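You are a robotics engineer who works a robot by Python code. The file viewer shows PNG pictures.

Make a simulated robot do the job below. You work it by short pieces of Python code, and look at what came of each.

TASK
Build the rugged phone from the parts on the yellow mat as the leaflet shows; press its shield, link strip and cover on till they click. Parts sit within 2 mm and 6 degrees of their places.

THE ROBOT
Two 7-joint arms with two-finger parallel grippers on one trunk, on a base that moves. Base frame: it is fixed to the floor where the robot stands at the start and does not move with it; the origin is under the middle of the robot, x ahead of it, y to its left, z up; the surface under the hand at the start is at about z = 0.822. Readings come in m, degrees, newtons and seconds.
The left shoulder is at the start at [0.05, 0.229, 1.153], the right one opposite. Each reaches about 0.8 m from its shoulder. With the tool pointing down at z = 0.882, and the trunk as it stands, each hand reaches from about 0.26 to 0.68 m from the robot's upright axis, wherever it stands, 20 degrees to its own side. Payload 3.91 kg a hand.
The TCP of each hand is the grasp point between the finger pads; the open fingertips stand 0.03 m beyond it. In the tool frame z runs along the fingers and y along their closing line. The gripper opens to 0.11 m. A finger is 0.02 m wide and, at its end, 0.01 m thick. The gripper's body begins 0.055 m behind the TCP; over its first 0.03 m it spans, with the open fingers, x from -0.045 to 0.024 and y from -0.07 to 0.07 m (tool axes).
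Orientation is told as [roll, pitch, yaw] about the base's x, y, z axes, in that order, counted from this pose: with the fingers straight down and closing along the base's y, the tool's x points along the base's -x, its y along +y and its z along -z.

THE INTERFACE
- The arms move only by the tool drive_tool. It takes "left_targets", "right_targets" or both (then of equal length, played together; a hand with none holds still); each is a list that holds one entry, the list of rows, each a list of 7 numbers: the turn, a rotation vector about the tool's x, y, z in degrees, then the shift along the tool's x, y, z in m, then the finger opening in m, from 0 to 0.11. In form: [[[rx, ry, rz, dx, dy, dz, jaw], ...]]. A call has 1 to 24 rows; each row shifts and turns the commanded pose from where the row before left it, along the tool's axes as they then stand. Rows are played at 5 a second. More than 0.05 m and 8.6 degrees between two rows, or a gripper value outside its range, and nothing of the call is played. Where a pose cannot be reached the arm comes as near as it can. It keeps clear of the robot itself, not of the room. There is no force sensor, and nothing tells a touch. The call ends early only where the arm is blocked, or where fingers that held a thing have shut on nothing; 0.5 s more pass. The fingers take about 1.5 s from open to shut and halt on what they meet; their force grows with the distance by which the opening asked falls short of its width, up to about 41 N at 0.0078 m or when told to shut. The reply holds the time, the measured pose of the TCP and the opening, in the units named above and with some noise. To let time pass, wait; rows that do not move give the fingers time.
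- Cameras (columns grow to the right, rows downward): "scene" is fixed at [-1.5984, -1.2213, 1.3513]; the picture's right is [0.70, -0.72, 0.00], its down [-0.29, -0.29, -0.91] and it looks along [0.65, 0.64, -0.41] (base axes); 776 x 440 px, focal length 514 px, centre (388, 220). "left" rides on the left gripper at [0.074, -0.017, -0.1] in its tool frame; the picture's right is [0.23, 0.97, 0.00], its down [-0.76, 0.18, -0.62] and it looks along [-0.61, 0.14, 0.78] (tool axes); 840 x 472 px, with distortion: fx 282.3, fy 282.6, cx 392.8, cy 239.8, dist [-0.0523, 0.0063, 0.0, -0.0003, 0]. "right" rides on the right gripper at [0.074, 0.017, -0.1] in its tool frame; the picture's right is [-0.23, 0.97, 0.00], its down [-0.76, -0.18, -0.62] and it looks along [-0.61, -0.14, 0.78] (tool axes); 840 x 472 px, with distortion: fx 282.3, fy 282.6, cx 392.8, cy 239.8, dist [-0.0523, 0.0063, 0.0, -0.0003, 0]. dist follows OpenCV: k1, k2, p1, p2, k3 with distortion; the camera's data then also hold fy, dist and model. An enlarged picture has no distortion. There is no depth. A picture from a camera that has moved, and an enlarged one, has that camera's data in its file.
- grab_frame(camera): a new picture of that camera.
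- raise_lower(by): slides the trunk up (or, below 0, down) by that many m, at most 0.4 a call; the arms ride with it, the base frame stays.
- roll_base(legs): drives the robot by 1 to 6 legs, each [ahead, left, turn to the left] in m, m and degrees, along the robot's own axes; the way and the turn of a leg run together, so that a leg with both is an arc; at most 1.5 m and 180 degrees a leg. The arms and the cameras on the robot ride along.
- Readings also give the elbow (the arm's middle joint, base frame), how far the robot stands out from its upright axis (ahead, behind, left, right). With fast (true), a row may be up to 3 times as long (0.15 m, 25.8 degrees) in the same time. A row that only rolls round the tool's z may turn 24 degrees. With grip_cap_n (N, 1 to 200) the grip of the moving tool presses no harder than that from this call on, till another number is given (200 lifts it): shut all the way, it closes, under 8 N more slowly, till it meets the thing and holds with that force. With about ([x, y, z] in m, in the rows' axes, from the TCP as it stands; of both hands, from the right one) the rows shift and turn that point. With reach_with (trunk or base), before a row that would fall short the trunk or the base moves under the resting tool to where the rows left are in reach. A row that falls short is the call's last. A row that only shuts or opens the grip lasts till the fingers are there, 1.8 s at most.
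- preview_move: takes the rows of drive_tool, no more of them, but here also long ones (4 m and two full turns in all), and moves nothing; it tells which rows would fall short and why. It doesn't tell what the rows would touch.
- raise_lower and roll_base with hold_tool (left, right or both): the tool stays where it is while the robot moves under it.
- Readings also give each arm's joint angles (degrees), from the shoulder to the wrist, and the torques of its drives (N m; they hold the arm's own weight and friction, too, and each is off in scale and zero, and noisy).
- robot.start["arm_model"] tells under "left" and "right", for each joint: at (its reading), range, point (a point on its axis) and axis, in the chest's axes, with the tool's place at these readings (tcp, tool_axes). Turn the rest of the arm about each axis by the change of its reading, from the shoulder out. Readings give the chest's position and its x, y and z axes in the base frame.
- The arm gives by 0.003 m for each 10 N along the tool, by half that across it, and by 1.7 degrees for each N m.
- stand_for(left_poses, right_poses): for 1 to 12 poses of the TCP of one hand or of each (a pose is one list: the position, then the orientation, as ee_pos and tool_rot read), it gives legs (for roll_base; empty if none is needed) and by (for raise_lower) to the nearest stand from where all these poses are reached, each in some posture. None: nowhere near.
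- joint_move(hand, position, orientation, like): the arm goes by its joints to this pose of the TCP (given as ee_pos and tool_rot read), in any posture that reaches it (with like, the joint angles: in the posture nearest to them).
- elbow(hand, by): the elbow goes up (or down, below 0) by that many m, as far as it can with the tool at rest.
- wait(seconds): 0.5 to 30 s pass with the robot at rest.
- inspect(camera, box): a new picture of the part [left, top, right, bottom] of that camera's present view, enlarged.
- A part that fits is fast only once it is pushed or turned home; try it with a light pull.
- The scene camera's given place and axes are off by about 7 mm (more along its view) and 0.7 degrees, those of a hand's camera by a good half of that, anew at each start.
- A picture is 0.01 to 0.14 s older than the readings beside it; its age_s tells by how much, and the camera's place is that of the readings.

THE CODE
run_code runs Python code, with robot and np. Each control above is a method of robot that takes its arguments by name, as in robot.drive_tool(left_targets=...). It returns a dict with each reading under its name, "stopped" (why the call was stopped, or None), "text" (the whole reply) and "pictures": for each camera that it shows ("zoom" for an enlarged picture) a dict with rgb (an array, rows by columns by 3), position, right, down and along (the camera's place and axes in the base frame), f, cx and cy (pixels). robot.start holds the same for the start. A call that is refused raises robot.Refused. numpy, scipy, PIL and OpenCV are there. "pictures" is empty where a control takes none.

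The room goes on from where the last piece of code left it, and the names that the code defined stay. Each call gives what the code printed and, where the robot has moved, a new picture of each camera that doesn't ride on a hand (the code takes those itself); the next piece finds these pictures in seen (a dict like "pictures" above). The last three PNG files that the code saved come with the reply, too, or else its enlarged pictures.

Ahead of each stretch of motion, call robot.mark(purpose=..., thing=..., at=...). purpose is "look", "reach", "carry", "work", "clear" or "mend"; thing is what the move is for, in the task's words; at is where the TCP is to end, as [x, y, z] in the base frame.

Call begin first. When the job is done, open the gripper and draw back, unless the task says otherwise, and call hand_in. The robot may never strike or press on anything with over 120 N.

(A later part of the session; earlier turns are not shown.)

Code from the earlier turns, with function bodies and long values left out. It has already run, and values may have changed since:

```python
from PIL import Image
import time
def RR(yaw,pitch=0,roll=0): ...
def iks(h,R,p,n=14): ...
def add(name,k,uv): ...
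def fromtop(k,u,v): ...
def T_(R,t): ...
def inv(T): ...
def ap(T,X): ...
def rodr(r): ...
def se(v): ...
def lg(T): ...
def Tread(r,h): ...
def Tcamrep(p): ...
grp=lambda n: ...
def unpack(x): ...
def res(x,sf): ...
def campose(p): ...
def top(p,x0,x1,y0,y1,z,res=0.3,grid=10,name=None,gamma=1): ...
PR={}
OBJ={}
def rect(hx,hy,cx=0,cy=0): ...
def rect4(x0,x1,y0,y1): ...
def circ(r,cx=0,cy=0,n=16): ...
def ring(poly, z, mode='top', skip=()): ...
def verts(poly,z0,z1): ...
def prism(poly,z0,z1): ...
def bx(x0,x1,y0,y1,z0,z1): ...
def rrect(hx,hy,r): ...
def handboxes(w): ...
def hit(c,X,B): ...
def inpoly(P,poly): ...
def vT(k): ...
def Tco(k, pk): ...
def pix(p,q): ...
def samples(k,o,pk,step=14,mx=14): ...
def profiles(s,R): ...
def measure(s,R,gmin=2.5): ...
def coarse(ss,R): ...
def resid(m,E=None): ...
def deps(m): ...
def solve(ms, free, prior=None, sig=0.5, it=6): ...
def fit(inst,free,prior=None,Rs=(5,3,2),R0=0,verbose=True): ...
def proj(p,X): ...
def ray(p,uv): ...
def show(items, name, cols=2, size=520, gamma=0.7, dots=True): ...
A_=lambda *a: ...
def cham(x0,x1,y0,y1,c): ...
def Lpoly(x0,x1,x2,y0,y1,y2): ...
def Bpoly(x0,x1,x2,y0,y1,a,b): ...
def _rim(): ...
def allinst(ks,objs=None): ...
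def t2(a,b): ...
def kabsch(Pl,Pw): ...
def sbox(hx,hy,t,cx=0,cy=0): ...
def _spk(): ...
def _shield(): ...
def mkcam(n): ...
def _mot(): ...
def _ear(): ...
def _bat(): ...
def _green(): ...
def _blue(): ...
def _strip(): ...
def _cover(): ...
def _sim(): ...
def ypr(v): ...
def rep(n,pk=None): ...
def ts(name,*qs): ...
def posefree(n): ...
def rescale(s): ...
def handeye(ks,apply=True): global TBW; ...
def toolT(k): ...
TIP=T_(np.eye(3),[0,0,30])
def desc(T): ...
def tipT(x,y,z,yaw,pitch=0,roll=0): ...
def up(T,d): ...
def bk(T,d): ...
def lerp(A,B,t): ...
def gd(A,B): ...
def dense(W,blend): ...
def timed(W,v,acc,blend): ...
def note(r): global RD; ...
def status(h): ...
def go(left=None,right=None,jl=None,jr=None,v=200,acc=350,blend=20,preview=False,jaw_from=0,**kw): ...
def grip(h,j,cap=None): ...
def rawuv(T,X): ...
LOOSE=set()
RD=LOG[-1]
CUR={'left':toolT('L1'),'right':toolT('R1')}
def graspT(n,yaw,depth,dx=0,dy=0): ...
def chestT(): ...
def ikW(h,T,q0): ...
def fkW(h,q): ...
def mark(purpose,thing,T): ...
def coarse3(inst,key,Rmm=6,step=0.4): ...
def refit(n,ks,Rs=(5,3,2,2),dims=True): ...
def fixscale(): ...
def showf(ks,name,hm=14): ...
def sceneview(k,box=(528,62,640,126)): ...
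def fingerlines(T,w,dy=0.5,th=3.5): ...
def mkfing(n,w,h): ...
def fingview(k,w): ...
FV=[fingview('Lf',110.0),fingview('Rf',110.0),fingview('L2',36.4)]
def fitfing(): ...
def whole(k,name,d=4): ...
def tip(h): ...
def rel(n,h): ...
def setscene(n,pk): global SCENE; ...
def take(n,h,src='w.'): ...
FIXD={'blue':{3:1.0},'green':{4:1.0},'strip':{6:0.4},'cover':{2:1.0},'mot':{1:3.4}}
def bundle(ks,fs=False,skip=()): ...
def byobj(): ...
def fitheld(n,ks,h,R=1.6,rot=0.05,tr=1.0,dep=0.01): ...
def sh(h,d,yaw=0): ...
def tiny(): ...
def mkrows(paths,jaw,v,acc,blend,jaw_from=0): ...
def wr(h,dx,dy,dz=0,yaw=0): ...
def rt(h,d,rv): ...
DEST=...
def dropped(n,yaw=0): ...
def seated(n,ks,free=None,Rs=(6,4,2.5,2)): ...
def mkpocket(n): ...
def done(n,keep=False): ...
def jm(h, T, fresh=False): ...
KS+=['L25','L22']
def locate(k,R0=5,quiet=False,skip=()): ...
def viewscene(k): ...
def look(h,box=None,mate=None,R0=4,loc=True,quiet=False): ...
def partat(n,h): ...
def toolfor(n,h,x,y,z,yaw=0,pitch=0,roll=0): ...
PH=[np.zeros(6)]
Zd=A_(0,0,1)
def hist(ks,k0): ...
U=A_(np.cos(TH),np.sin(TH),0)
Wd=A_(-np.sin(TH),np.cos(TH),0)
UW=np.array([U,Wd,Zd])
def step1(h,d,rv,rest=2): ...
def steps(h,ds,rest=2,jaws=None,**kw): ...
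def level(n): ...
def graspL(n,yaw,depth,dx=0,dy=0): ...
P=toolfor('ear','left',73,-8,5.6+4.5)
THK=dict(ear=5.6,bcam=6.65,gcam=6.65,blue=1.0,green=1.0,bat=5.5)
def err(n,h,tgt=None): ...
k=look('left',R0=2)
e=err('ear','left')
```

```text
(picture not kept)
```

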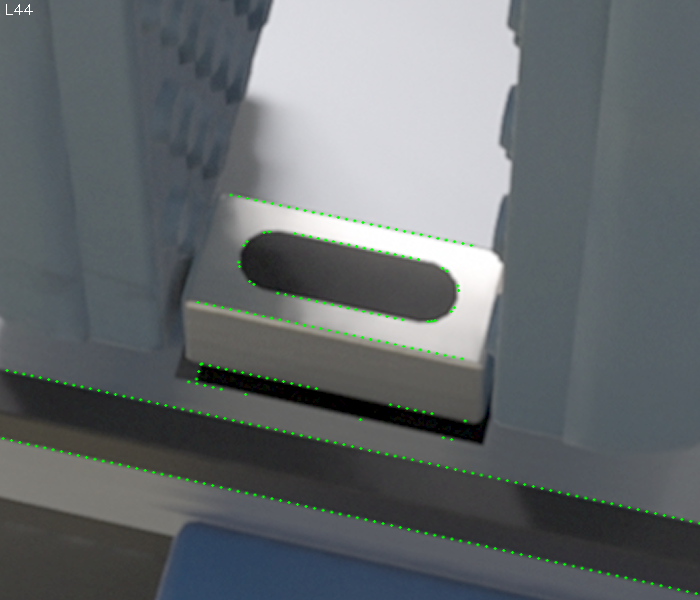

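```python
steps('left',[0.5*U-0.45*Wd-0.25*Zd,[0,0,-0.6]])
k=look('left',R0=2); fitheld('ear',[k],'left',rot=0.3,dep=0.1); e=err('ear','left'); hist(('L43','L44',k),'L43'); show([(k,tip('left')+[5,0,0],16)],'a',1,(700,600),gamma=0.55)
```

```text
left read tip [67.08 -8.4   2.37] ypr [-179.71    0.1    -0.2 ] w 13.4 q [  87    7 -102   72  -89   78   66] t 52.7
L45 n 610/662 med 0.23 in1 0.91 tip [67.93 -8.64  1.48] ypr [-179.72    0.11   -0.28] | vs aim [ 0.19 -0.56 -0.13] [0.02 0.   0.  ] | vs cmd [ 1.24  0.   -0.76] | frame yaw,x,y [-0.06  0.34 -0.3 ]
held n 39/50 med 0.24 in1 0.95 | tool in part tip [-5.48  0.02 -2.89] ypr [-179.86   -0.57   -0.36]
part in frame [73.05 -8.27  4.44] ypr [ 0.2  -0.68 -0.07]
part in frame [73.05 -8.27  4.44] ypr [ 0.2  -0.68 -0.07]
bottom err xyz [ 0.11 -0.28 -1.16] uw [-0.18 -0.24]
L43 uwz act [0. 0. 0.] [0. 0. 0.] cmd [0. 0. 0.] [0. 0. 0.] [14.99, 0.34, 5.85, 0.79, -0.13, -0.04, -0.06]
L44 uwz act [-0.01  0.06 -2.04] [-0.    0.    0.01] cmd [ 0.54 -0.66 -2.9 ] [-0. -0. -0.] [15.03, 0.14, 5.8, 0.75, -0.14, -0.02, -0.03]
L45 uwz act [ 0.1  -0.85 -3.02] [ 0.01 -0.01  0.01] cmd [ 1.04 -1.12 -3.75] [-0. -0. -0.] [14.8, -0.53, 5.87, 0.81, -0.1, -0.12, -0.03]
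at 53 s; pictures: scene, z.png, a.png
```

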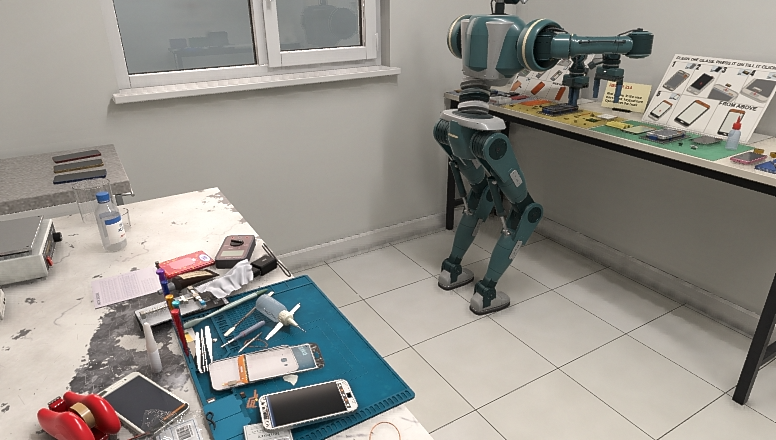

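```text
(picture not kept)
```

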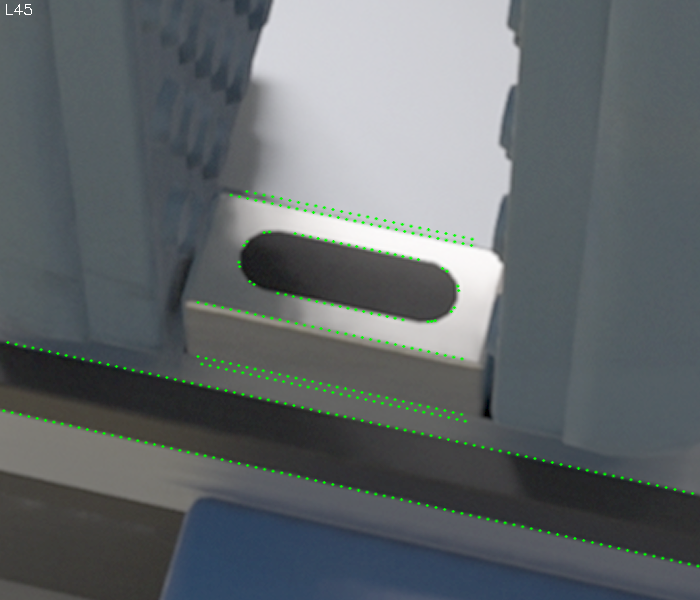

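```python
def dropped(n,yaw=0):
    d=DEST[n]; PR['p.'+n]=lg(se(PH[0])@se(A_(0,0,yaw,*d[:3]))); setscene(n,'p.'+n); LOOSE.add(n)
    if d[3]: setscene(d[3],'gone')
mark('clear','earpiece',CUR['left'])
grip('left',19); dropped('ear')
k=look('left',R0=2); kr=look('right',[500,0,840,200],R0=2)
show([(k,[73,-8,0],16),(kr,[73,-8,0],28)],'a',2,(700,600),gamma=0.55)
```

```text
left read tip [67.01 -8.53  2.37] ypr [-179.71    0.1    -0.2 ] w 18.8 q [  87    7 -102   72  -89   78   66] t 53.3
L46 n 587/635 med 0.25 in1 0.89 tip [67.84 -8.79  1.45] ypr [-179.73    0.11   -0.29] | vs aim [ 0.1  -0.7  -0.16] [ 0.03  0.01 -0.01] | vs cmd [ 1.15 -0.14 -0.79] | frame yaw,x,y [-0.06  0.34 -0.3 ]
R47 n 465/476 med 0.14 in1 0.99 tip [  21.49 -210.37   62.36] ypr [-10.49  -0.07  -0.  ] | vs aim [-0.21  0.06  0.14] [-0.02 -0.04 -0.03] | vs cmd [-0.21  0.06  0.14] | frame yaw,x,y [-0.09  0.31 -0.27]
at 53 s; pictures: scene, z.png, a.png
```

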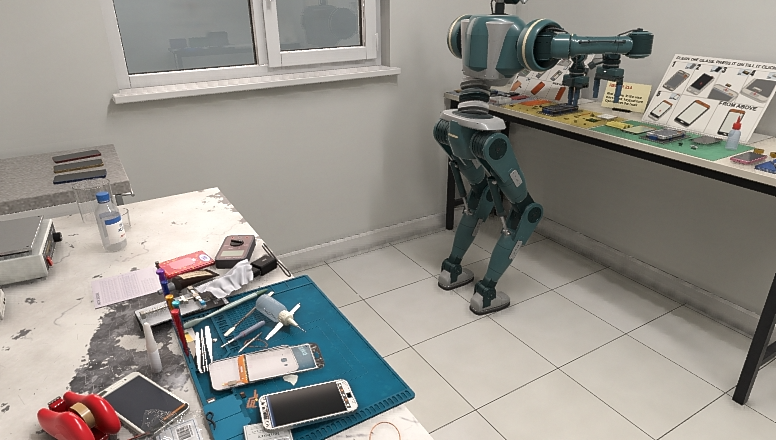

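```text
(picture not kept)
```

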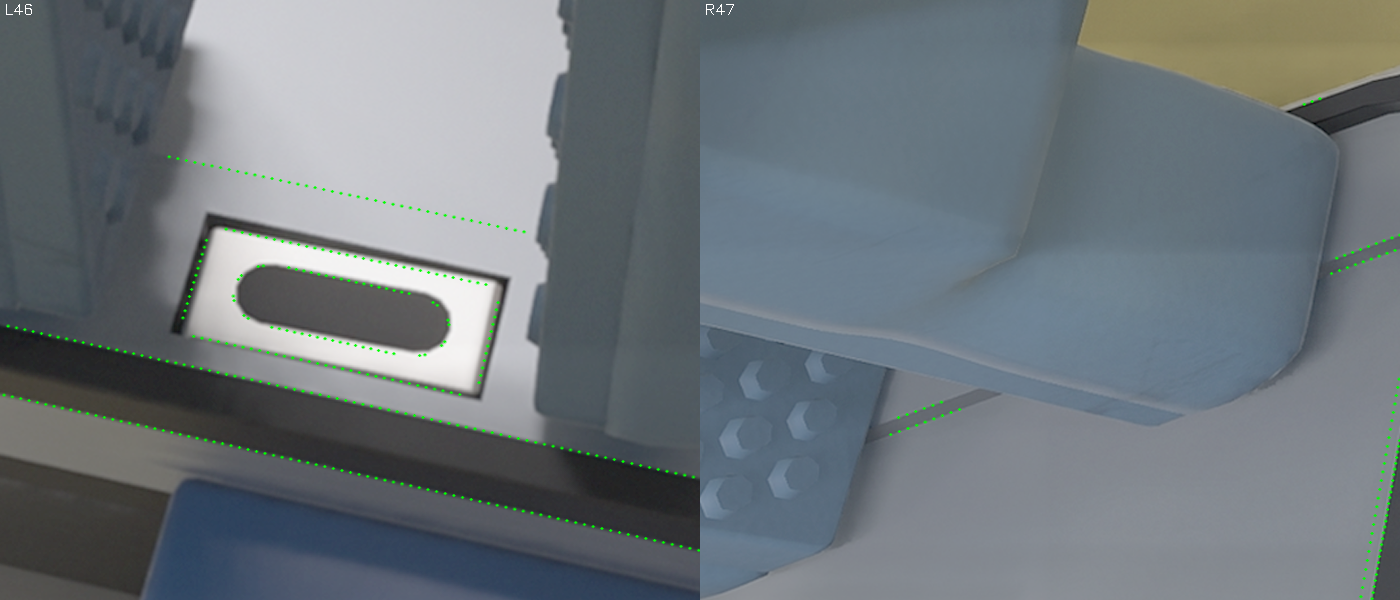

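```python
done('ear'); rep('bcam')
G=graspL('bcam',90,2.3); mark('reach','blue-ringed camera',G)
go(left=[up(CUR['left'],22),up(G,44),up(G,10)],jl=19,v=200,acc=400,blend=14)
k=look('left'); KS.append(k); refit('bcam',KS); PR['w.bcam'][:2]=0; rel('bcam','left')
def toward(h,G,tol=0.6):
    # go to G, but leave small angle errors alone
    if np.abs(lg(G@inv(CUR[h]))[:3]).max()<tol: return sh(h,(G@TIP)[:3,3]-tip(h))
    return G
G=graspL('bcam',90,2.3)
go(left=toward('left',G),v=60,acc=200)
k1=k; k=look('left',R0=3); rel('bcam','left'); hist((k,),k1); show([(k,PR['w.bcam'][3:],22)],'a',1,(700,600))
```

```text
bcam pos [ 10.92 125.95 -18.32] ypr [14.94  0.01  0.66] dim [5.45 6.59 3.45 2.03 2.67]
left read tip [  9.59 126.8   -8.83] ypr [104.99   0.     0.3 ] w 18.8 q [  88   34 -105  101  -94   74   -7] t 56.6
L48 n 513/545 med 0.31 in1 0.86 tip [ 10.42 126.84 -10.21] ypr [104.95  -0.02   0.29] | vs aim [-0.51  0.89  0.42] [-0.05  0.29  0.01] | vs cmd [0.39 0.68 0.04] | frame yaw,x,y [-0.06  0.34 -0.28]
fit n 403/411 med 0.22 in1 0.98
bcam pos [ 10.93 125.93 -18.32] ypr [14.74 -0.12  0.56] dim [5.45 6.58 3.45 2.03 2.68]
tool in bcam tip [-0.26  1.    8.11] ypr [90.21 -0.02  0.29]
left read tip [  9.73 127.87 -21.23] ypr [104.99   0.     0.3 ] w 18.8 q [  87   33 -106  100  -96   74   -7] t 58.3
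L49 n 454/470 med 0.35 in1 0.81 tip [ 10.88 126.2  -21.35] ypr [104.98   0.02   0.27] | vs aim [-0.05  0.26 -0.73] [-0.04 -0.04  0.03] | vs cmd [ 0.29  0.97 -0.69] | frame yaw,x,y [-0.05  0.34 -0.29]
tool in bcam tip [ 0.02  0.27 -3.03] ypr [90.24  0.02  0.27]
L49 uwz act [ -0.3   -0.7  -11.14] [-0.05  0.02  0.03] cmd [ -0.51  -0.96 -10.41] [0. 0. 0.] [13.27, 0.62, 5.91, 1.69, -0.18, -0.09, -0.01]
at 58 s; pictures: scene, z.png, a.png
```

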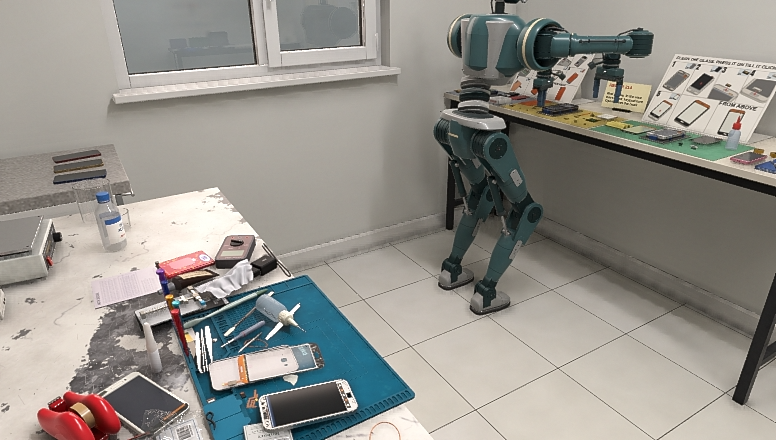

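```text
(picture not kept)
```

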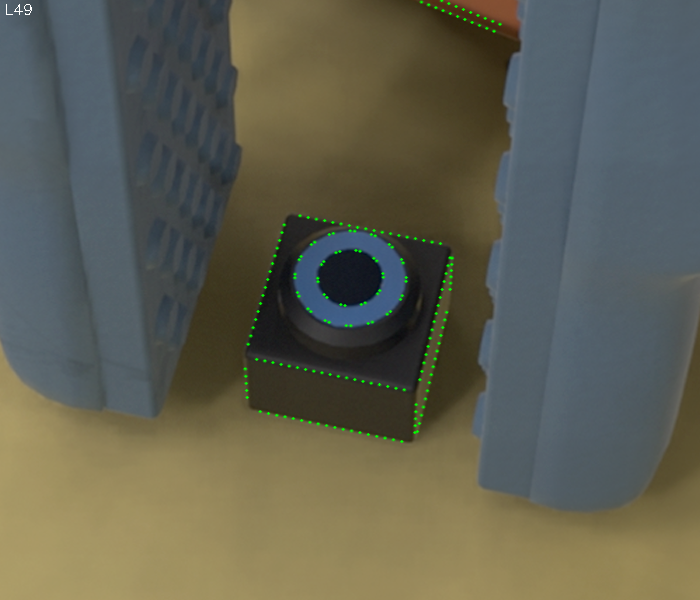

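```python
KS.append(k)
grip('left',7,cap=4); take('bcam','left')
P=toolfor('bcam','left',50,25,6.6+3.5); mark('carry','blue-ringed camera',up(P,-5))
go(left=[up(CUR['left'],42),up(P,15),P],v=190,acc=400,blend=14)
k=look('left'); fitheld('bcam',[k],'left'); e=err('bcam','left'); show([(k,tip('left'),22)],'a',1,(700,600))
```

```text
left read tip [  9.71 127.96 -21.33] ypr [104.99   0.     0.3 ] w 11.0 q [  87   33 -106  100  -96   73   -7] t 59.3
left read tip [50.36 26.04  8.37] ypr [90.09  0.2   0.  ] w 11.0 q [  88   15 -101   82  -91   78  -22] t 61.2
L50 n 665/697 med 0.16 in1 0.98 tip [50.71 25.45  6.42] ypr [90.14  0.28  0.09] | vs aim [ 0.33  0.51 -0.65] [-0.25 -0.17 -0.05] | vs cmd [ 1.    1.53 -1.67] | frame yaw,x,y [-0.08  0.31 -0.26]
held n 48/48 med 0.44 in1 0.73 | tool in part tip [ 0.06  0.5  -3.03] ypr [89.31  0.02  0.27]
part in frame [50.3  25.29  9.46] ypr [ 0.91 -0.17 -0.26]
part in frame [50.3  25.29  9.46] ypr [ 0.91 -0.17 -0.26]
bottom err xyz [0.32 0.26 2.81] uw [ 0.38 -0.14]
at 61 s; pictures: scene, z.png, a.png
```

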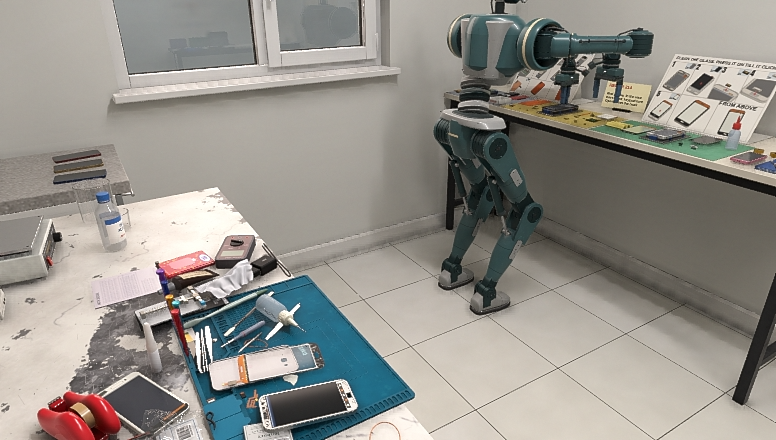

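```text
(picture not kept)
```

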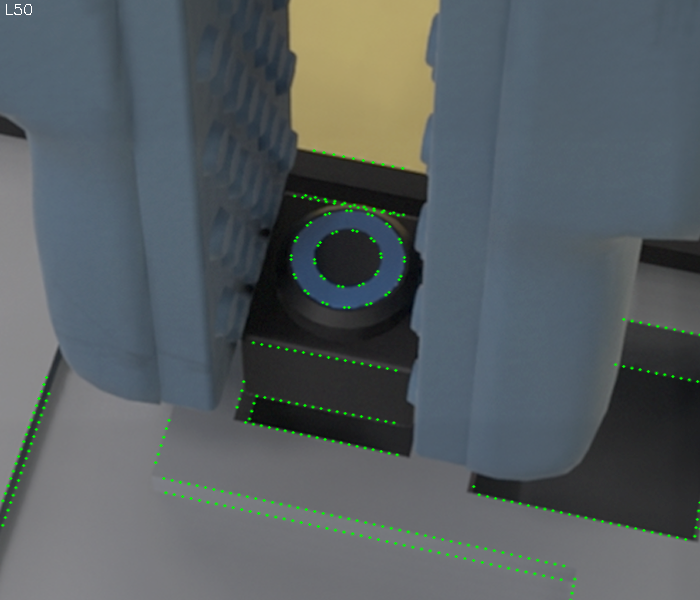

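```python
k1=k; steps('left',[[0,0,-1.6],[0,0,-1.6],[0,0,-1.1]])
k=look('left',R0=2); fitheld('bcam',[k],'left',rot=0.3,dep=0.1); e=err('bcam','left'); hist((k1,k),k1); show([(k,tip('left'),18)],'a',1,(700,600),gamma=0.5)
```

```text
left read tip [50.   24.09  4.57] ypr [90.19  0.4  -0.  ] w 11.0 q [  87   14 -101   82  -91   78  -22] t 62.3
L51 n 643/675 med 0.15 in1 0.98 tip [50.61 24.84  2.7 ] ypr [90.2   0.31  0.  ] | vs aim [-0.11 -0.6   0.57] [-0.03 -0.09  0.06] | vs cmd [ 0.89  0.91 -1.09] | frame yaw,x,y [-0.08  0.32 -0.26]
held n 48/48 med 0.30 in1 0.98 | tool in part tip [ 0.06  0.45 -3.01] ypr [89.91  0.16  0.26]
part in frame [50.18 24.73  5.71] ypr [ 0.37 -0.26 -0.15]
part in frame [50.18 24.73  5.71] ypr [ 0.37 -0.26 -0.15]
bottom err xyz [ 0.21 -0.29 -0.94] uw [-0.13 -0.33]
L50 uwz act [0. 0. 0.] [0. 0. 0.] cmd [0. 0. 0.] [0. 0. 0.] [14.59, 0.51, 5.95, 1.24, -0.21, -0.17, 0.01]
L51 uwz act [-0.58 -0.17 -3.73] [-0.1  -0.02  0.06] cmd [ 0.01  0.   -4.3 ] [ 0. -0. -0.] [14.47, -0.43, 6.13, 1.05, -0.09, -0.05, -0.03]
at 62 s; pictures: scene, z.png, a.png
```

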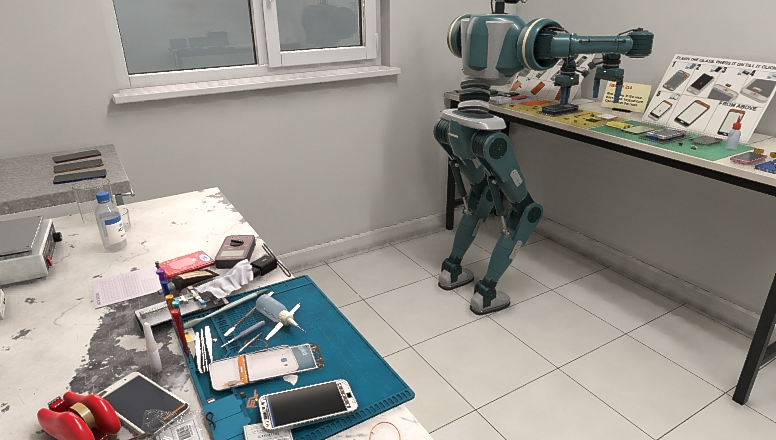

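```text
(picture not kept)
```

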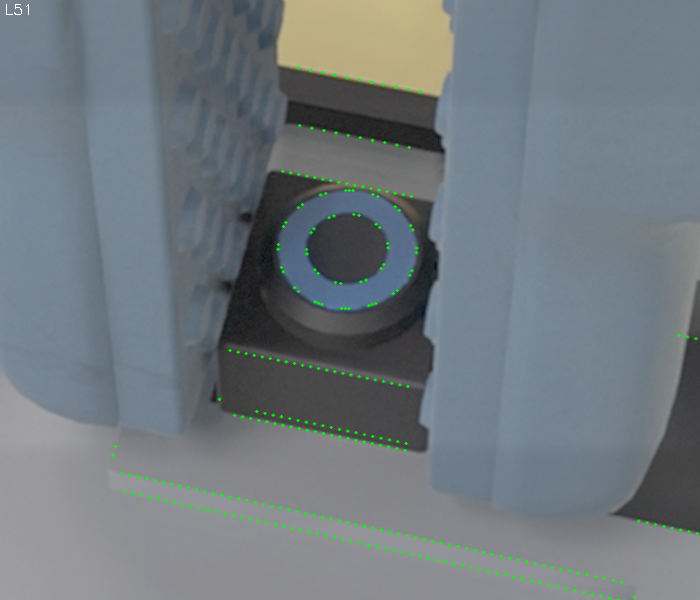

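```python
mark('clear','blue-ringed camera',CUR['left'])
grip('left',16); dropped('bcam')
k=look('left',R0=2); show([(k,[50,25,0],18)],'a',1,(700,600),gamma=0.55)
rep('gcam'); rep('shield'); GS=graspT('shield',180,1.2); print(desc(GS))
PR['w.gcam'][:2]=0; G=graspL('gcam',0,1.6)
LW=bk(GS,115)
go(left=[up(CUR['left'],45),LW],right=[up(G,40),up(G,10)],jl=34,jr=22,preview=True)
```

```text
left read tip [50.   24.09  4.57] ypr [90.19  0.4  -0.  ] w 15.7 q [  87   14 -101   82  -91   78  -22] t 62.9
L52 n 630/670 med 0.15 in1 0.99 tip [50.55 24.76  2.69] ypr [90.19  0.31  0.  ] | vs aim [-0.16 -0.68  0.57] [-0.03 -0.09  0.05] | vs cmd [ 0.83  0.83 -1.1 ] | frame yaw,x,y [-0.08  0.31 -0.26]
gcam pos [  54.7  -135.18  -18.33] ypr [-10.71   0.13  -0.22] dim [6.89 6.68 4.42 2.63 2.72]
shield pos [-33.7  118.38 -16.34] ypr [-91.2  -40.84   0.71] dim [10.99 12.99  2.17  7.02  8.99  0.18]
tip [-33.7  117.6  -17.24] ypr [88.8  40.84 -0.71]
11 rows: every row is in reach
at 63 s; pictures: scene, z.png, a.png
```

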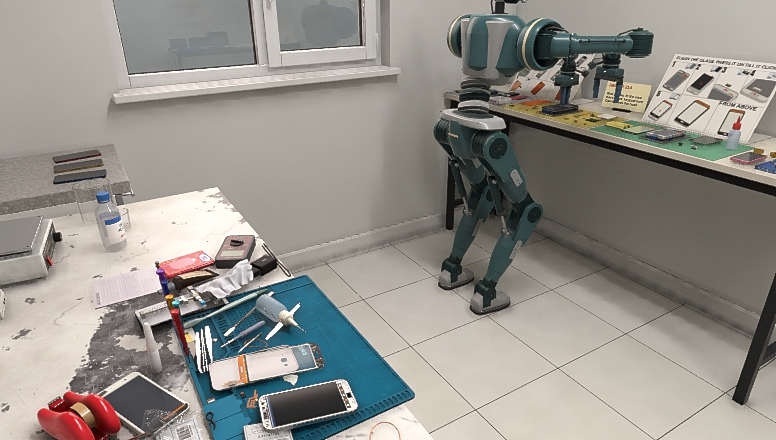

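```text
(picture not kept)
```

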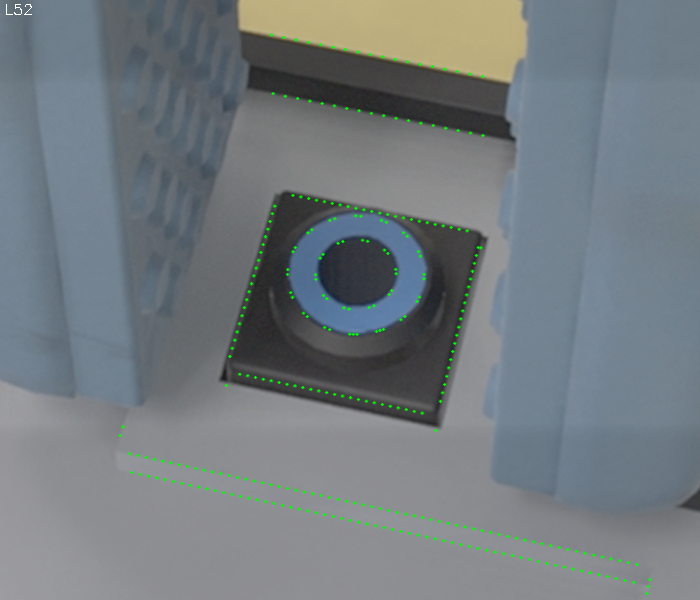

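```python
setscene('bcam','gone')
mark('reach','gold-ringed camera',G)
go(left=[up(CUR['left'],45),LW],right=[up(G,45),up(G,10)],jl=34,jr=22,v=170)
kl=look('left',R0=5); KS.append(kl)
k=look('right',R0=5); KS.append(k); refit('gcam',KS); PR['w.gcam'][:2]=0; rel('gcam','right')
FV.append(fingview(k,RD['right_width']*1000+0.3)); showf(FV[-1:],'b',12)
whole(kl,'a')
```

```text
left read tip [-33.83 191.95  71.66] ypr [88.49 40.5  -0.7 ] w 33.8 q [ 76  71 -86 113 -63  58 -61] t 65.5
right read tip [  54.28 -136.49   -8.43] ypr [-10.61   0.1    0.  ] w 22.1 q [  85   32 -100   90  -95   77 -111] t 65.5
L53 n 414/436 med 0.21 in1 0.96 tip [-33.31 192.03  70.93] ypr [88.57 40.62 -0.76] | vs aim [ 0.23 -0.77  1.18] [ 0.22 -0.04 -0.19] | vs cmd [ 0.58  0.07 -0.53] | frame yaw,x,y [-0.07  0.29 -0.29]
R54 n 738/833 med 0.38 in1 0.83 tip [  54.48 -136.05   -9.36] ypr [-10.62   0.06  -0.03] | vs aim [-0.22 -0.87  0.57] [-0.02  0.07  0.08] | vs cmd [-0.34 -0.85  0.71] | frame yaw,x,y [-0.06  0.27 -0.24]
fit n 425/445 med 0.25 in1 0.89
gcam pos [  54.75 -135.18  -18.28] ypr [-10.77   0.69  -0.17] dim [6.9  6.74 4.43 2.66 2.54]
tool in gcam tip [-0.11 -0.91  8.92] ypr [ 0.15  0.06 -0.03]
at 66 s; pictures: scene, z.png, b.png, a.png
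```

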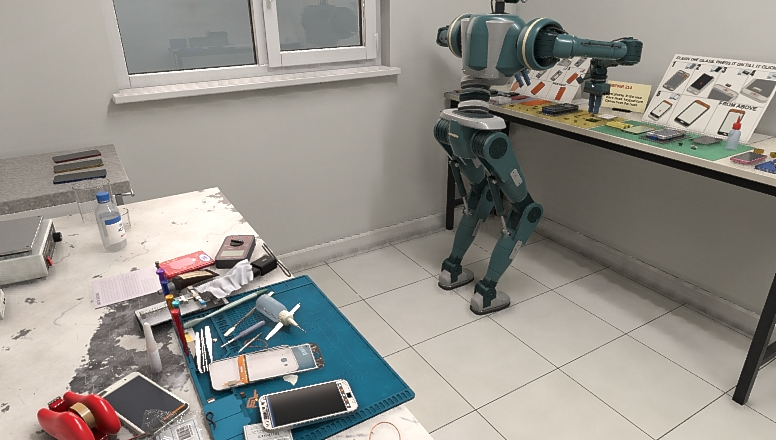

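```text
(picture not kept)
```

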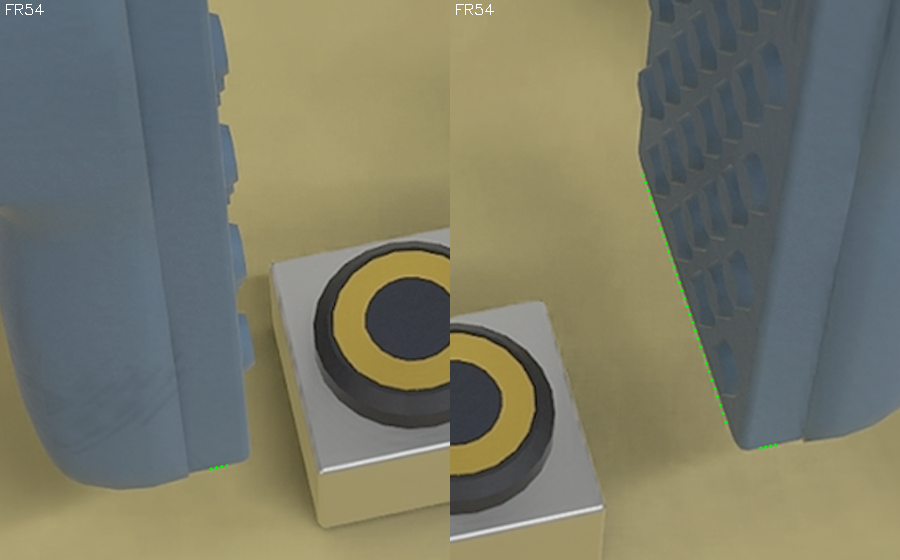

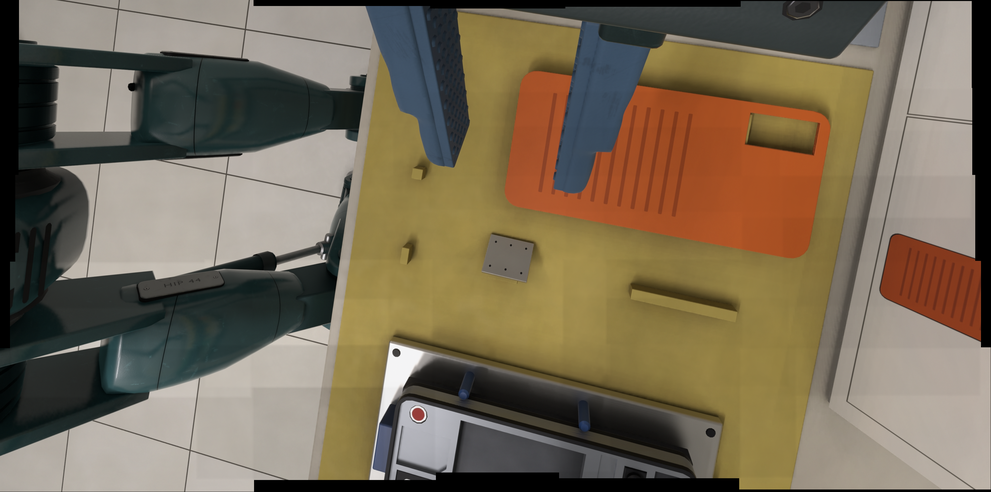

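```python
src=r'''
LEVEL={'mot','ear','bcam','gcam','green','bat','strip','cover','sim'}
def bundle(ks,skip=('spk',)):
    inst=[i for i in allinst(ks) if (i[2] is None or i[2][0]!='@') and i[1] not in skip and not(i[2] and i[2][:2]=='p.' and i[1] in LOOSE)]
    free={'v.'+k:None for k in ks}; objs={i[1] for i in inst}
    for o in objs:
        free[o]=[i for i in range(len(PR[o])) if i not in FIXD.get(o,{})]
        for i,v in FIXD.get(o,{}).items(): PR[o][i]=v
    for _,o,pk in inst:
        if pk and pk[:3]=='ph.': free[pk]=[2,3,4]
        elif pk and pk[:2]=='w.' and o in LEVEL: PR[pk][:2]=0; free[pk]=[3,4,5] if o=='mot' else [2,3,4,5]
        elif pk: free[pk]=None
    d0={o:PR[o].copy() for o in list(objs)+[f for f in free if f[:3]=='ph.']}; nom=dict(pG=(67,25),pC=(50,25),pE=(73,-8),pK=(-62,-20),pU=(-62,8))
    pri=lambda: np.r_[np.concatenate([(PR[o]-d0[o])*1.5 for o in d0]),np.ravel([[PR[n][:2].mean()-nom[n][0],PR[n][2:4].mean()-nom[n][1]] for n in nom])*100]
    fit(inst,free,pri,Rs=(2.5,2))
def refit(n,ks,Rs=(5,3,2,2),dims=True):
    d0=PR[n].copy(); inst=[i for i in allinst(ks,[n]) if i[2]=='w.'+n]; fr=None
    if n in LEVEL: PR['w.'+n][:2]=0; fr=[2,3,4,5]
    fit(inst,{'w.'+n:fr,**({n:[i for i in range(len(d0)) if i not in FIXD.get(n,{})]} if dims else {})},prior=lambda:(PR[n]-d0)*0.5,Rs=Rs); rep(n)
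'''
open('lib12.py','w').write(src); exec(src)
FIXD['shield']={5:0.55}; PR['shield'][0]=11.0
t0=time.time(); bundle(KS); bundle(KS); print(time.time()-t0)
for n in('gcam','blue','green','bat','strip','shield','cover','sim'): rep(n)
locate(kl,0); locate(k,0); byobj()
G=graspL('gcam',0,1.7)
go(right=toward('right',G),v=60,acc=200)
k1=k; k=look('right',R0=3); rel('gcam','right'); hist((k,),k1); show([(k,PR['w.gcam'][3:],22)],'a',1,(700,600))
```

```text
fit n 13521/14261 med 0.20 in1 0.94
fit n 13527/14261 med 0.20 in1 0.94
13.692476987838745
gcam pos [  54.71 -135.2   -18.29] ypr [-10.62   0.     0.  ] dim [6.91 6.68 4.41 2.65 2.67]
blue pos [ -75.82 -157.53  -20.44] ypr [13.4  15.25  0.27] dim [14.   10.98  4.98  1.    8.26 -0.17  2.88  6.08]
green pos [ -19.45 -189.92  -16.85] ypr [-0.01  0.    0.  ] dim [ 17.48  33.98  -9.49  13.94   1.     1.65 -16.97  12.48  14.31   1.1  -13.53   7.81   2.56   6.06]
bat pos [  63.62 -198.91  -12.47] ypr [1.09 0.   0.  ] dim [ 33.6   30.91   5.54  28.22  37.28 -25.51 -14.42   0.41]
strip pos [ 61.06 -92.2  -23.  ] ypr [3.95 0.   0.  ] dim [45.    2.49  5.93  2.    4.46 -0.23  0.4 ]
shield pos [-33.73 118.43 -16.4 ] ypr [-91.27 -40.97   0.82] dim [11.   12.94  2.24  7.    9.01  0.55]
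cover pos [ 38.65 187.92 -16.07] ypr [0.57 0.   0.  ] dim [81.   39.01  1.   42.58 75.61 16.57 33.49]
sim pos [-93.5  210.35 -16.25] ypr [-0.01  0.    0.  ] dim [ 7.42 12.94  1.59  1.79  8.47  1.59  0.68  1.82 -4.5   4.53 -4.21  8.29  0.14]
L53 n 450/472 med 0.19 in1 0.97 tip [-33.33 192.06  71.  ] ypr [88.57 40.61 -0.77] | vs aim [ 0.21 -0.74  1.25] [ 0.23 -0.05 -0.19] | vs cmd [ 0.57  0.1  -0.46] | frame yaw,x,y [-0.08  0.28 -0.3 ]
R54 n 763/841 med 0.21 in1 0.91 tip [  54.47 -136.08   -9.36] ypr [-10.63   0.1   -0.01] | vs aim [-0.23 -0.9   0.57] [0.01 0.1  0.08] | vs cmd [-0.35 -0.88  0.71] | frame yaw,x,y [-0.08  0.31 -0.22]
{'pM': (54, 0.13), 'pB': (68, 0.11), 'rim': (69, 0.23), 'screw': (10, 0.35), 'mat': (47, 0.21), 'gcam': (89, 0.34), 'green': (207, 0.26), 'bat': (60, 0.13), 'strip': (120, 0.29), 'pE': (39, 0.12)}
right read tip [  54.17 -134.46  -19.93] ypr [-10.61   0.1    0.  ] w 22.1 q [  84   32 -100   89  -96   76 -111] t 66.6
R55 n 712/794 med 0.31 in1 0.88 tip [  54.62 -134.93  -20.63] ypr [-10.59   0.08  -0.04] | vs aim [-0.08  0.27 -0.64] [-0.03 -0.01  0.04] | vs cmd [-0.44 -0.61  0.07] | frame yaw,x,y [-0.09  0.32 -0.25]
tool in gcam tip [-0.13  0.25 -2.34] ypr [ 0.02  0.08 -0.04]
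R55 uwz act [  1.07   0.48 -11.27] [-0.02  0.02  0.04] cmd [  0.88   0.25 -10.63] [-0. -0. -0.] [15.36, 0.92, 5.75, -0.29, 0.01, 0.02, 0.05]
at 67 s; pictures: scene, z.png, a.png
```

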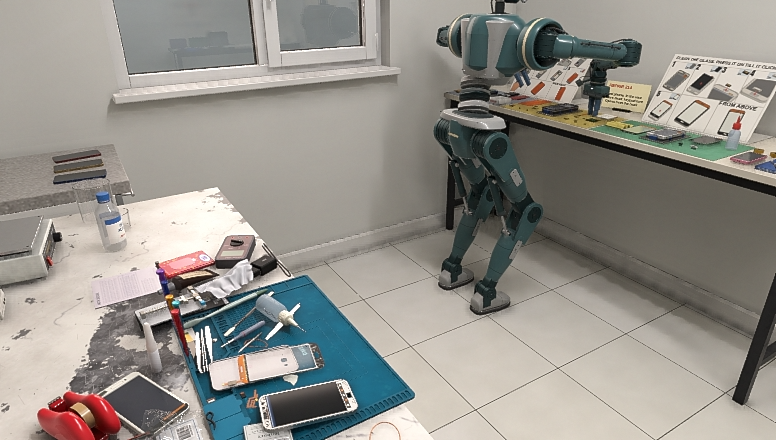

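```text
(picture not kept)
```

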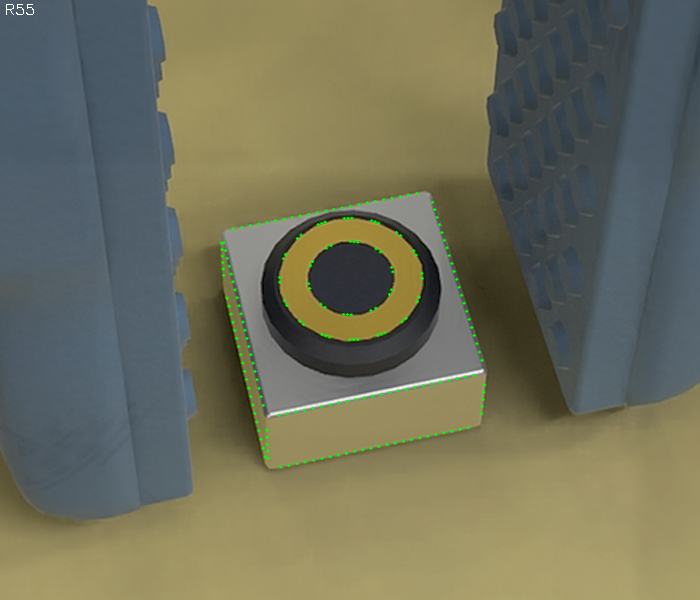

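```python
KS.append(k)
grip('right',10,cap=4); take('gcam','right'); PR['@r.gcam'][4]=0
P=toolfor('gcam','right',67,25,6.65+4); mark('carry','gold-ringed camera',up(P,-5))
go(right=[up(CUR['right'],42),up(P,15),P],v=190,acc=400,blend=14)
k=look('right'); fitheld('gcam',[k],'right'); e=err('gcam','right'); show([(k,tip('right'),22)],'a',1,(700,600))
```

```text
right read tip [  53.85 -134.3   -19.93] ypr [-11.11   0.    -0.1 ] w 13.5 q [  84   32 -100   90  -96   76 -110] t 67.6
right read tip [69.14 26.02  8.77] ypr [-0.31  0.3   0.2 ] w 13.5 q [  84    5  -97   70  -92   81 -115] t 69.7
R56 n 679/697 med 0.23 in1 0.95 tip [67.83 25.57  7.94] ypr [-0.28  0.14  0.15] | vs aim [ 0.6   0.92 -0.37] [ 0.18  0.06 -0.21] | vs cmd [-0.06  0.35 -0.42] | frame yaw,x,y [-0.06  0.29 -0.33]
held n 52/52 med 0.33 in1 0.98 | tool in part tip [-1.14  0.17 -2.34] ypr [ 0.63  0.08 -0.04]
part in frame [68.65 25.78 10.28] ypr [-0.85  0.06  0.18]
part in frame [68.65 25.78 10.28] ypr [-0.85  0.06  0.18]
bottom err xyz [1.64 0.8  3.63] uw [ 1.53 -0.99]
at 70 s; pictures: scene, z.png, a.png
```

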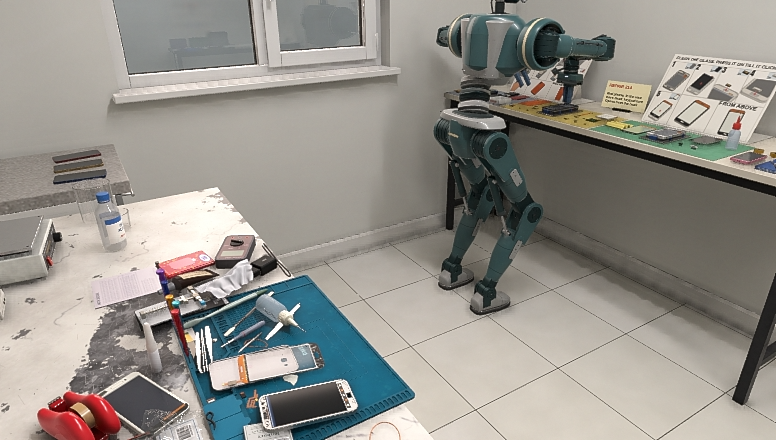

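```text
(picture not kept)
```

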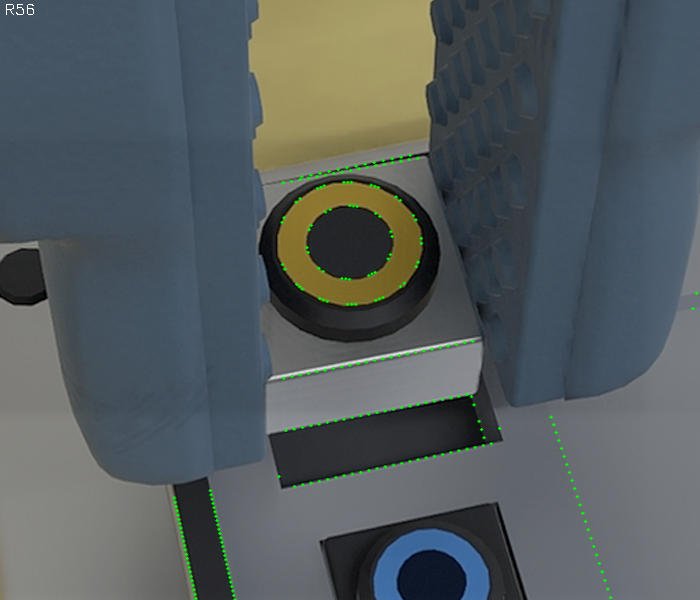

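```python
d_old=PR['gcam'].copy(); w_old=PR['w.gcam'].copy()
fit([('R55','gcam','w.gcam')],{'gcam':[0,2,3],'w.gcam':[2,3,4]},Rs=(3,2)); rep('gcam')
fit([(k,'gcam','@r.gcam')],{'@r.gcam':[3,4,5]},Rs=(3,2,2)); print(desc(inv(se(PR['@r.gcam']))),solve.sd)
fitheld('gcam',[k],'right',R=0,rot=0.3,dep=1); e=err('gcam','right')
def lines(n,T):
    return [ap(T,e_[:6].reshape(2,3)) for e_ in OBJ[n]()[0]]
ks=sceneview('S2',(545,85,600,116))
def sshow(items,name,cols=2,size=(600,450)):
    show(items,name,cols,size,dots=False); im=Image.open(name+'.png'); w,h=size
    for n in range(len(items)):
        b=((n%cols)*w,(n//cols)*h,(n%cols+1)*w,(n//cols+1)*h); im.paste(im.crop(b).rotate(180),b)
    im.save(name+'.png')
sshow([(ks,tip('right'),30,lines('gcam',CUR['right']@se(PR['@r.gcam']))[:12]+fingerlines(CUR['right'],13.8)),(ks,tip('right'),30)],'a')
```

```text
fit n 90/92 med 0.31 in1 0.92
gcam pos [  54.72 -135.13  -18.29] ypr [-10.64   0.     0.  ] dim [6.91 6.68 4.42 2.67 2.67]
fit n 52/52 med 0.30 in1 0.98
tip [-1.09  0.16 -2.43] ypr [ 0.63  0.08 -0.04] {('@r.gcam', 3): np.float64(0.1749677040971014), ('@r.gcam', 4): np.float64(0.053801039446625516), ('@r.gcam', 5): np.float64(0.3026636569733905)}
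held n 52/52 med 0.34 in1 1.00 | tool in part tip [-1.09  0.15 -2.43] ypr [ 0.64  0.14 -0.05]
part in frame [68.6  25.79 10.37] ypr [-0.86  0.    0.19]
part in frame [68.6  25.79 10.37] ypr [-0.86  0.    0.19]
bottom err xyz [1.6  0.81 3.72] uw [ 1.52 -0.95]
at 70 s; pictures: a.png
```

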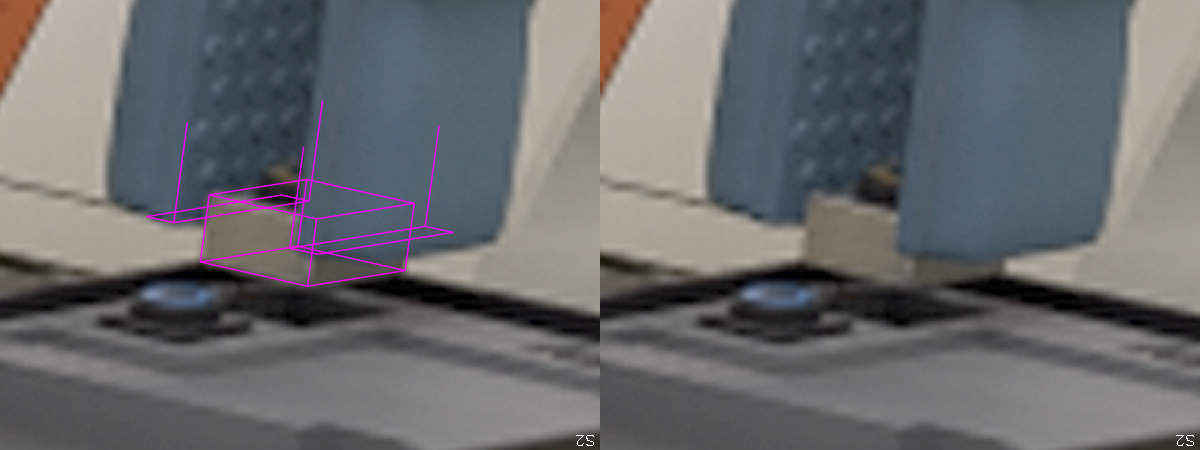

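```python
k1=k; go(right=sh('right',-e+1.2*Zd,yaw=0.6),v=40,acc=150)
k=look('right',R0=2); e=err('gcam','right'); hist((k1,k),k1)
```

```text
right read tip [66.06 23.51  7.47] ypr [0.19 0.1  0.1 ] w 13.5 q [  84    6  -97   71  -93   81 -115] t 70.6
R57 n 666/685 med 0.20 in1 0.97 tip [65.86 23.9   6.82] ypr [0.21 0.04 0.22] | vs aim [-0.37 -0.86  1.4 ] [ 0.08 -0.1  -0.11] | vs cmd [-0.43 -0.5   0.98] | frame yaw,x,y [-0.05  0.28 -0.34]
part in frame [66.64 24.12  9.25] ypr [-0.37 -0.1   0.27]
bottom err xyz [-0.35 -0.85  2.6 ] uw [-0.91 -0.14]
R56 uwz act [0. 0. 0.] [0. 0. 0.] cmd [0. 0. 0.] [0. 0. 0.] [17.17, 0.35, 5.48, -0.1, -0.07, -0.08, 0.09]
R57 uwz act [-2.51  0.84 -1.11] [-0.05 -0.12  0.49] cmd [-1.53  0.94 -2.52] [0.  0.  0.6] [16.68, -0.3, 5.43, -0.73, -0.01, 0.06, 0.03]
at 71 s; pictures: scene, z.png
```

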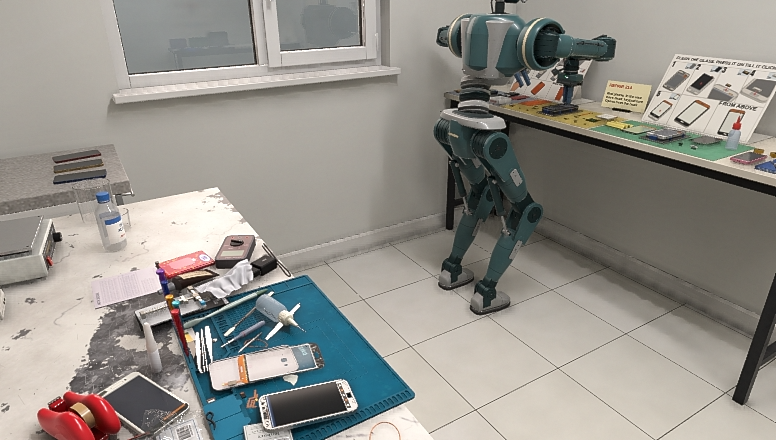

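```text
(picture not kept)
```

```python
k1=k; steps('right',[0.8*U-0.8*Zd,0.35*U-0.4*Zd])
k=look('right',R0=2); e=err('gcam','right'); hist((k1,k),k1)
```

```text
right read tip [66.36 25.13  5.57] ypr [0.19 0.1  0.1 ] w 13.5 q [  84    6  -97   70  -93   81 -115] t 71.5
R58 n 660/683 med 0.21 in1 0.96 tip [66.36 24.71  5.76] ypr [0.2  0.06 0.22] | vs aim [-0.09 -0.17  0.13] [-0.01  0.02 -0.01] | vs cmd [-0.52 -0.66  1.12] | frame yaw,x,y [-0.05  0.28 -0.34]
part in frame [67.14 24.95  8.19] ypr [-0.38 -0.09  0.27]
bottom err xyz [ 0.15 -0.02  1.54] uw [ 0.06 -0.14]
R57 uwz act [0. 0. 0.] [0. 0. 0.] cmd [0. 0. 0.] [0. 0. 0.] [16.68, -0.3, 5.43, -0.73, -0.01, 0.06, 0.03]
R58 uwz act [ 0.97 -0.01 -1.07] [ 0.01  0.01 -0.01] cmd [ 1.15  0.   -1.2 ] [-0.  0. -0.] [16.81, -0.36, 5.38, -0.26, -0.01, 0.01, 0.05]
at 72 s; pictures: scene, z.png
```

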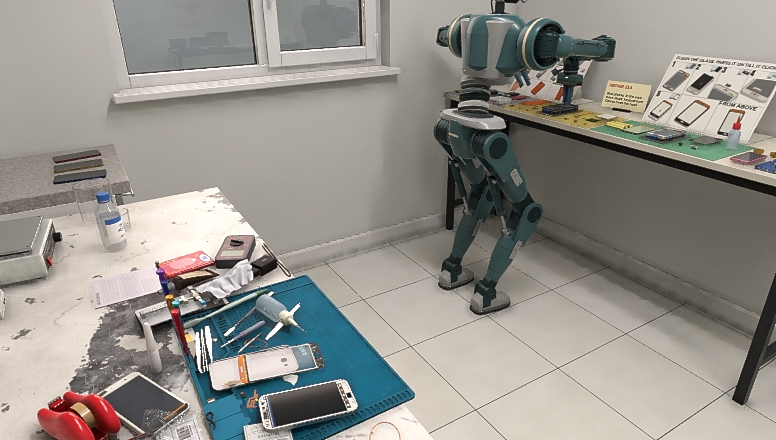

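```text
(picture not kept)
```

```python
k1=k; steps('right',[-1.3*Zd,-1.1*Zd])
k=look('right',R0=2); fitheld('gcam',[k],'right',R=0,rot=0.3,dep=0.1); e=err('gcam','right'); hist((k1,k),k1); show([(k,tip('right'),18)],'a',1,(700,600),gamma=0.6)
```

```text
right read tip [65.97 25.5   3.57] ypr [0.19 0.1  0.2 ] w 13.5 q [  84    6  -97   70  -93   80 -115] t 72.4
R59 n 647/672 med 0.20 in1 0.96 tip [66.33 24.73  2.81] ypr [0.2  0.02 0.23] | vs aim [-0.03  0.02 -0.55] [ 0.02 -0.04 -0.  ] | vs cmd [-0.55 -0.63  0.58] | frame yaw,x,y [-0.05  0.28 -0.34]
held n 42/42 med 0.35 in1 1.00 | tool in part tip [-1.12  0.16 -2.42] ypr [ 0.4   0.33 -0.06]
part in frame [67.14 24.95  5.23] ypr [-0.15 -0.31  0.3 ]
part in frame [67.14 24.95  5.23] ypr [-0.15 -0.31  0.3 ]
bottom err xyz [ 0.18 -0.01 -1.42] uw [ 0.08 -0.16]
R58 uwz act [0. 0. 0.] [0. 0. 0.] cmd [0. 0. 0.] [0. 0. 0.] [16.81, -0.36, 5.38, -0.26, -0.01, 0.01, 0.05]
R59 uwz act [-0.01  0.05 -2.95] [-0.03 -0.03 -0.  ] cmd [-0.01 -0.01 -2.4 ] [-0. -0. -0.] [16.28, 0.12, 5.2, 0.05, 0.05, -0.01, 0.09]
at 72 s; pictures: scene, z.png, a.png
```

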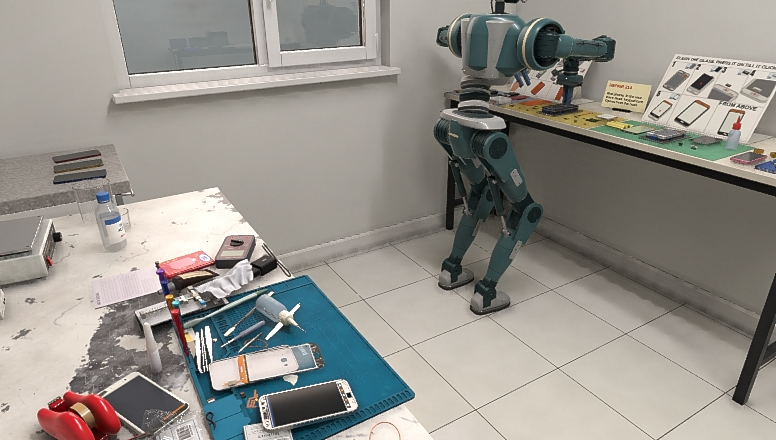

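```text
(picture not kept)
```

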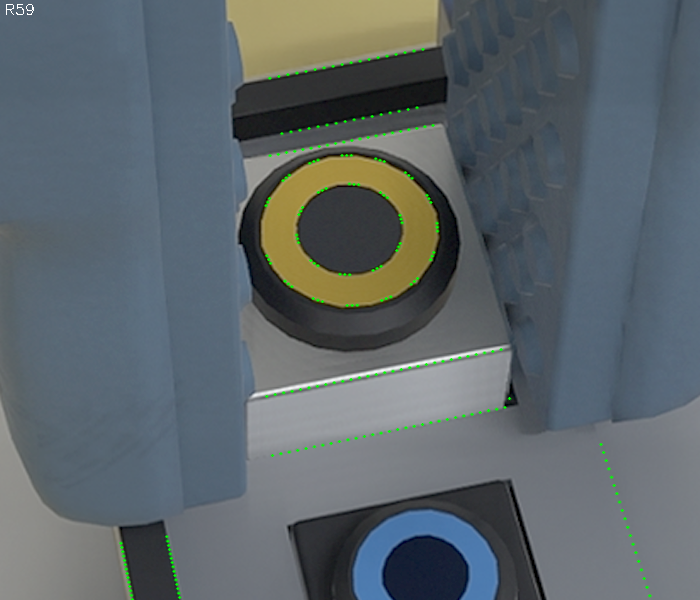

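```python
mark('clear','gold-ringed camera',CUR['right'])
grip('right',19); dropped('gcam'); setscene('bcam','p.bcam')
k=look('right',R0=2); seated('bcam',[k,'L52']); seated('gcam',[k],free=[2,3,4,5]); show([(k,[60,25,0],22)],'a',1,(700,700),gamma=0.6)
```

```text
right read tip [66.   25.18  3.57] ypr [0.19 0.   0.2 ] w 18.6 q [  84    6  -97   70  -93   80 -115] t 73.0
R60 n 582/677 med 0.19 in1 0.91 tip [66.41 23.88  2.72] ypr [ 0.14 -0.06  0.18] | vs aim [ 0.05 -0.83 -0.64] [-0.04 -0.12 -0.06] | vs cmd [-0.47 -1.48  0.48] | frame yaw,x,y [ 0.09  0.31 -0.32]
fit n 115/116 med 0.40 in1 0.82
bcam pos [50.44 24.96  0.46] ypr [-0.4  -0.19 -0.44] dim [5.45 6.55 3.45 2.04 2.68]
fit n 59/59 med 0.25 in1 0.92
gcam pos [68.16 24.39 -0.8 ] ypr [0.47 0.   0.  ] dim [6.91 6.68 4.42 2.67 2.67]
at 73 s; pictures: scene, z.png, a.png
```

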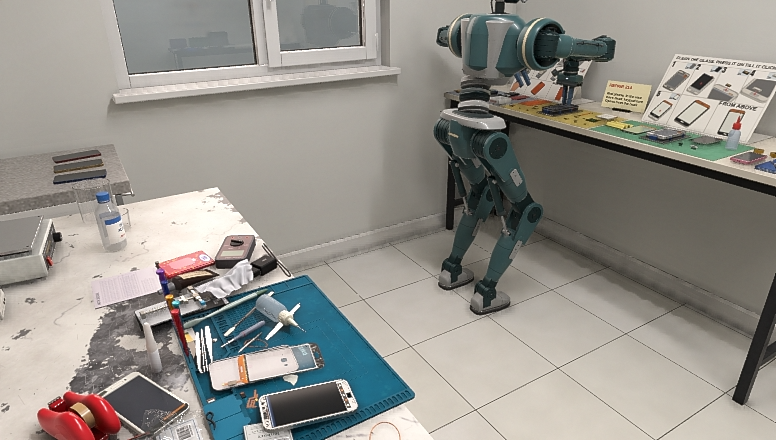

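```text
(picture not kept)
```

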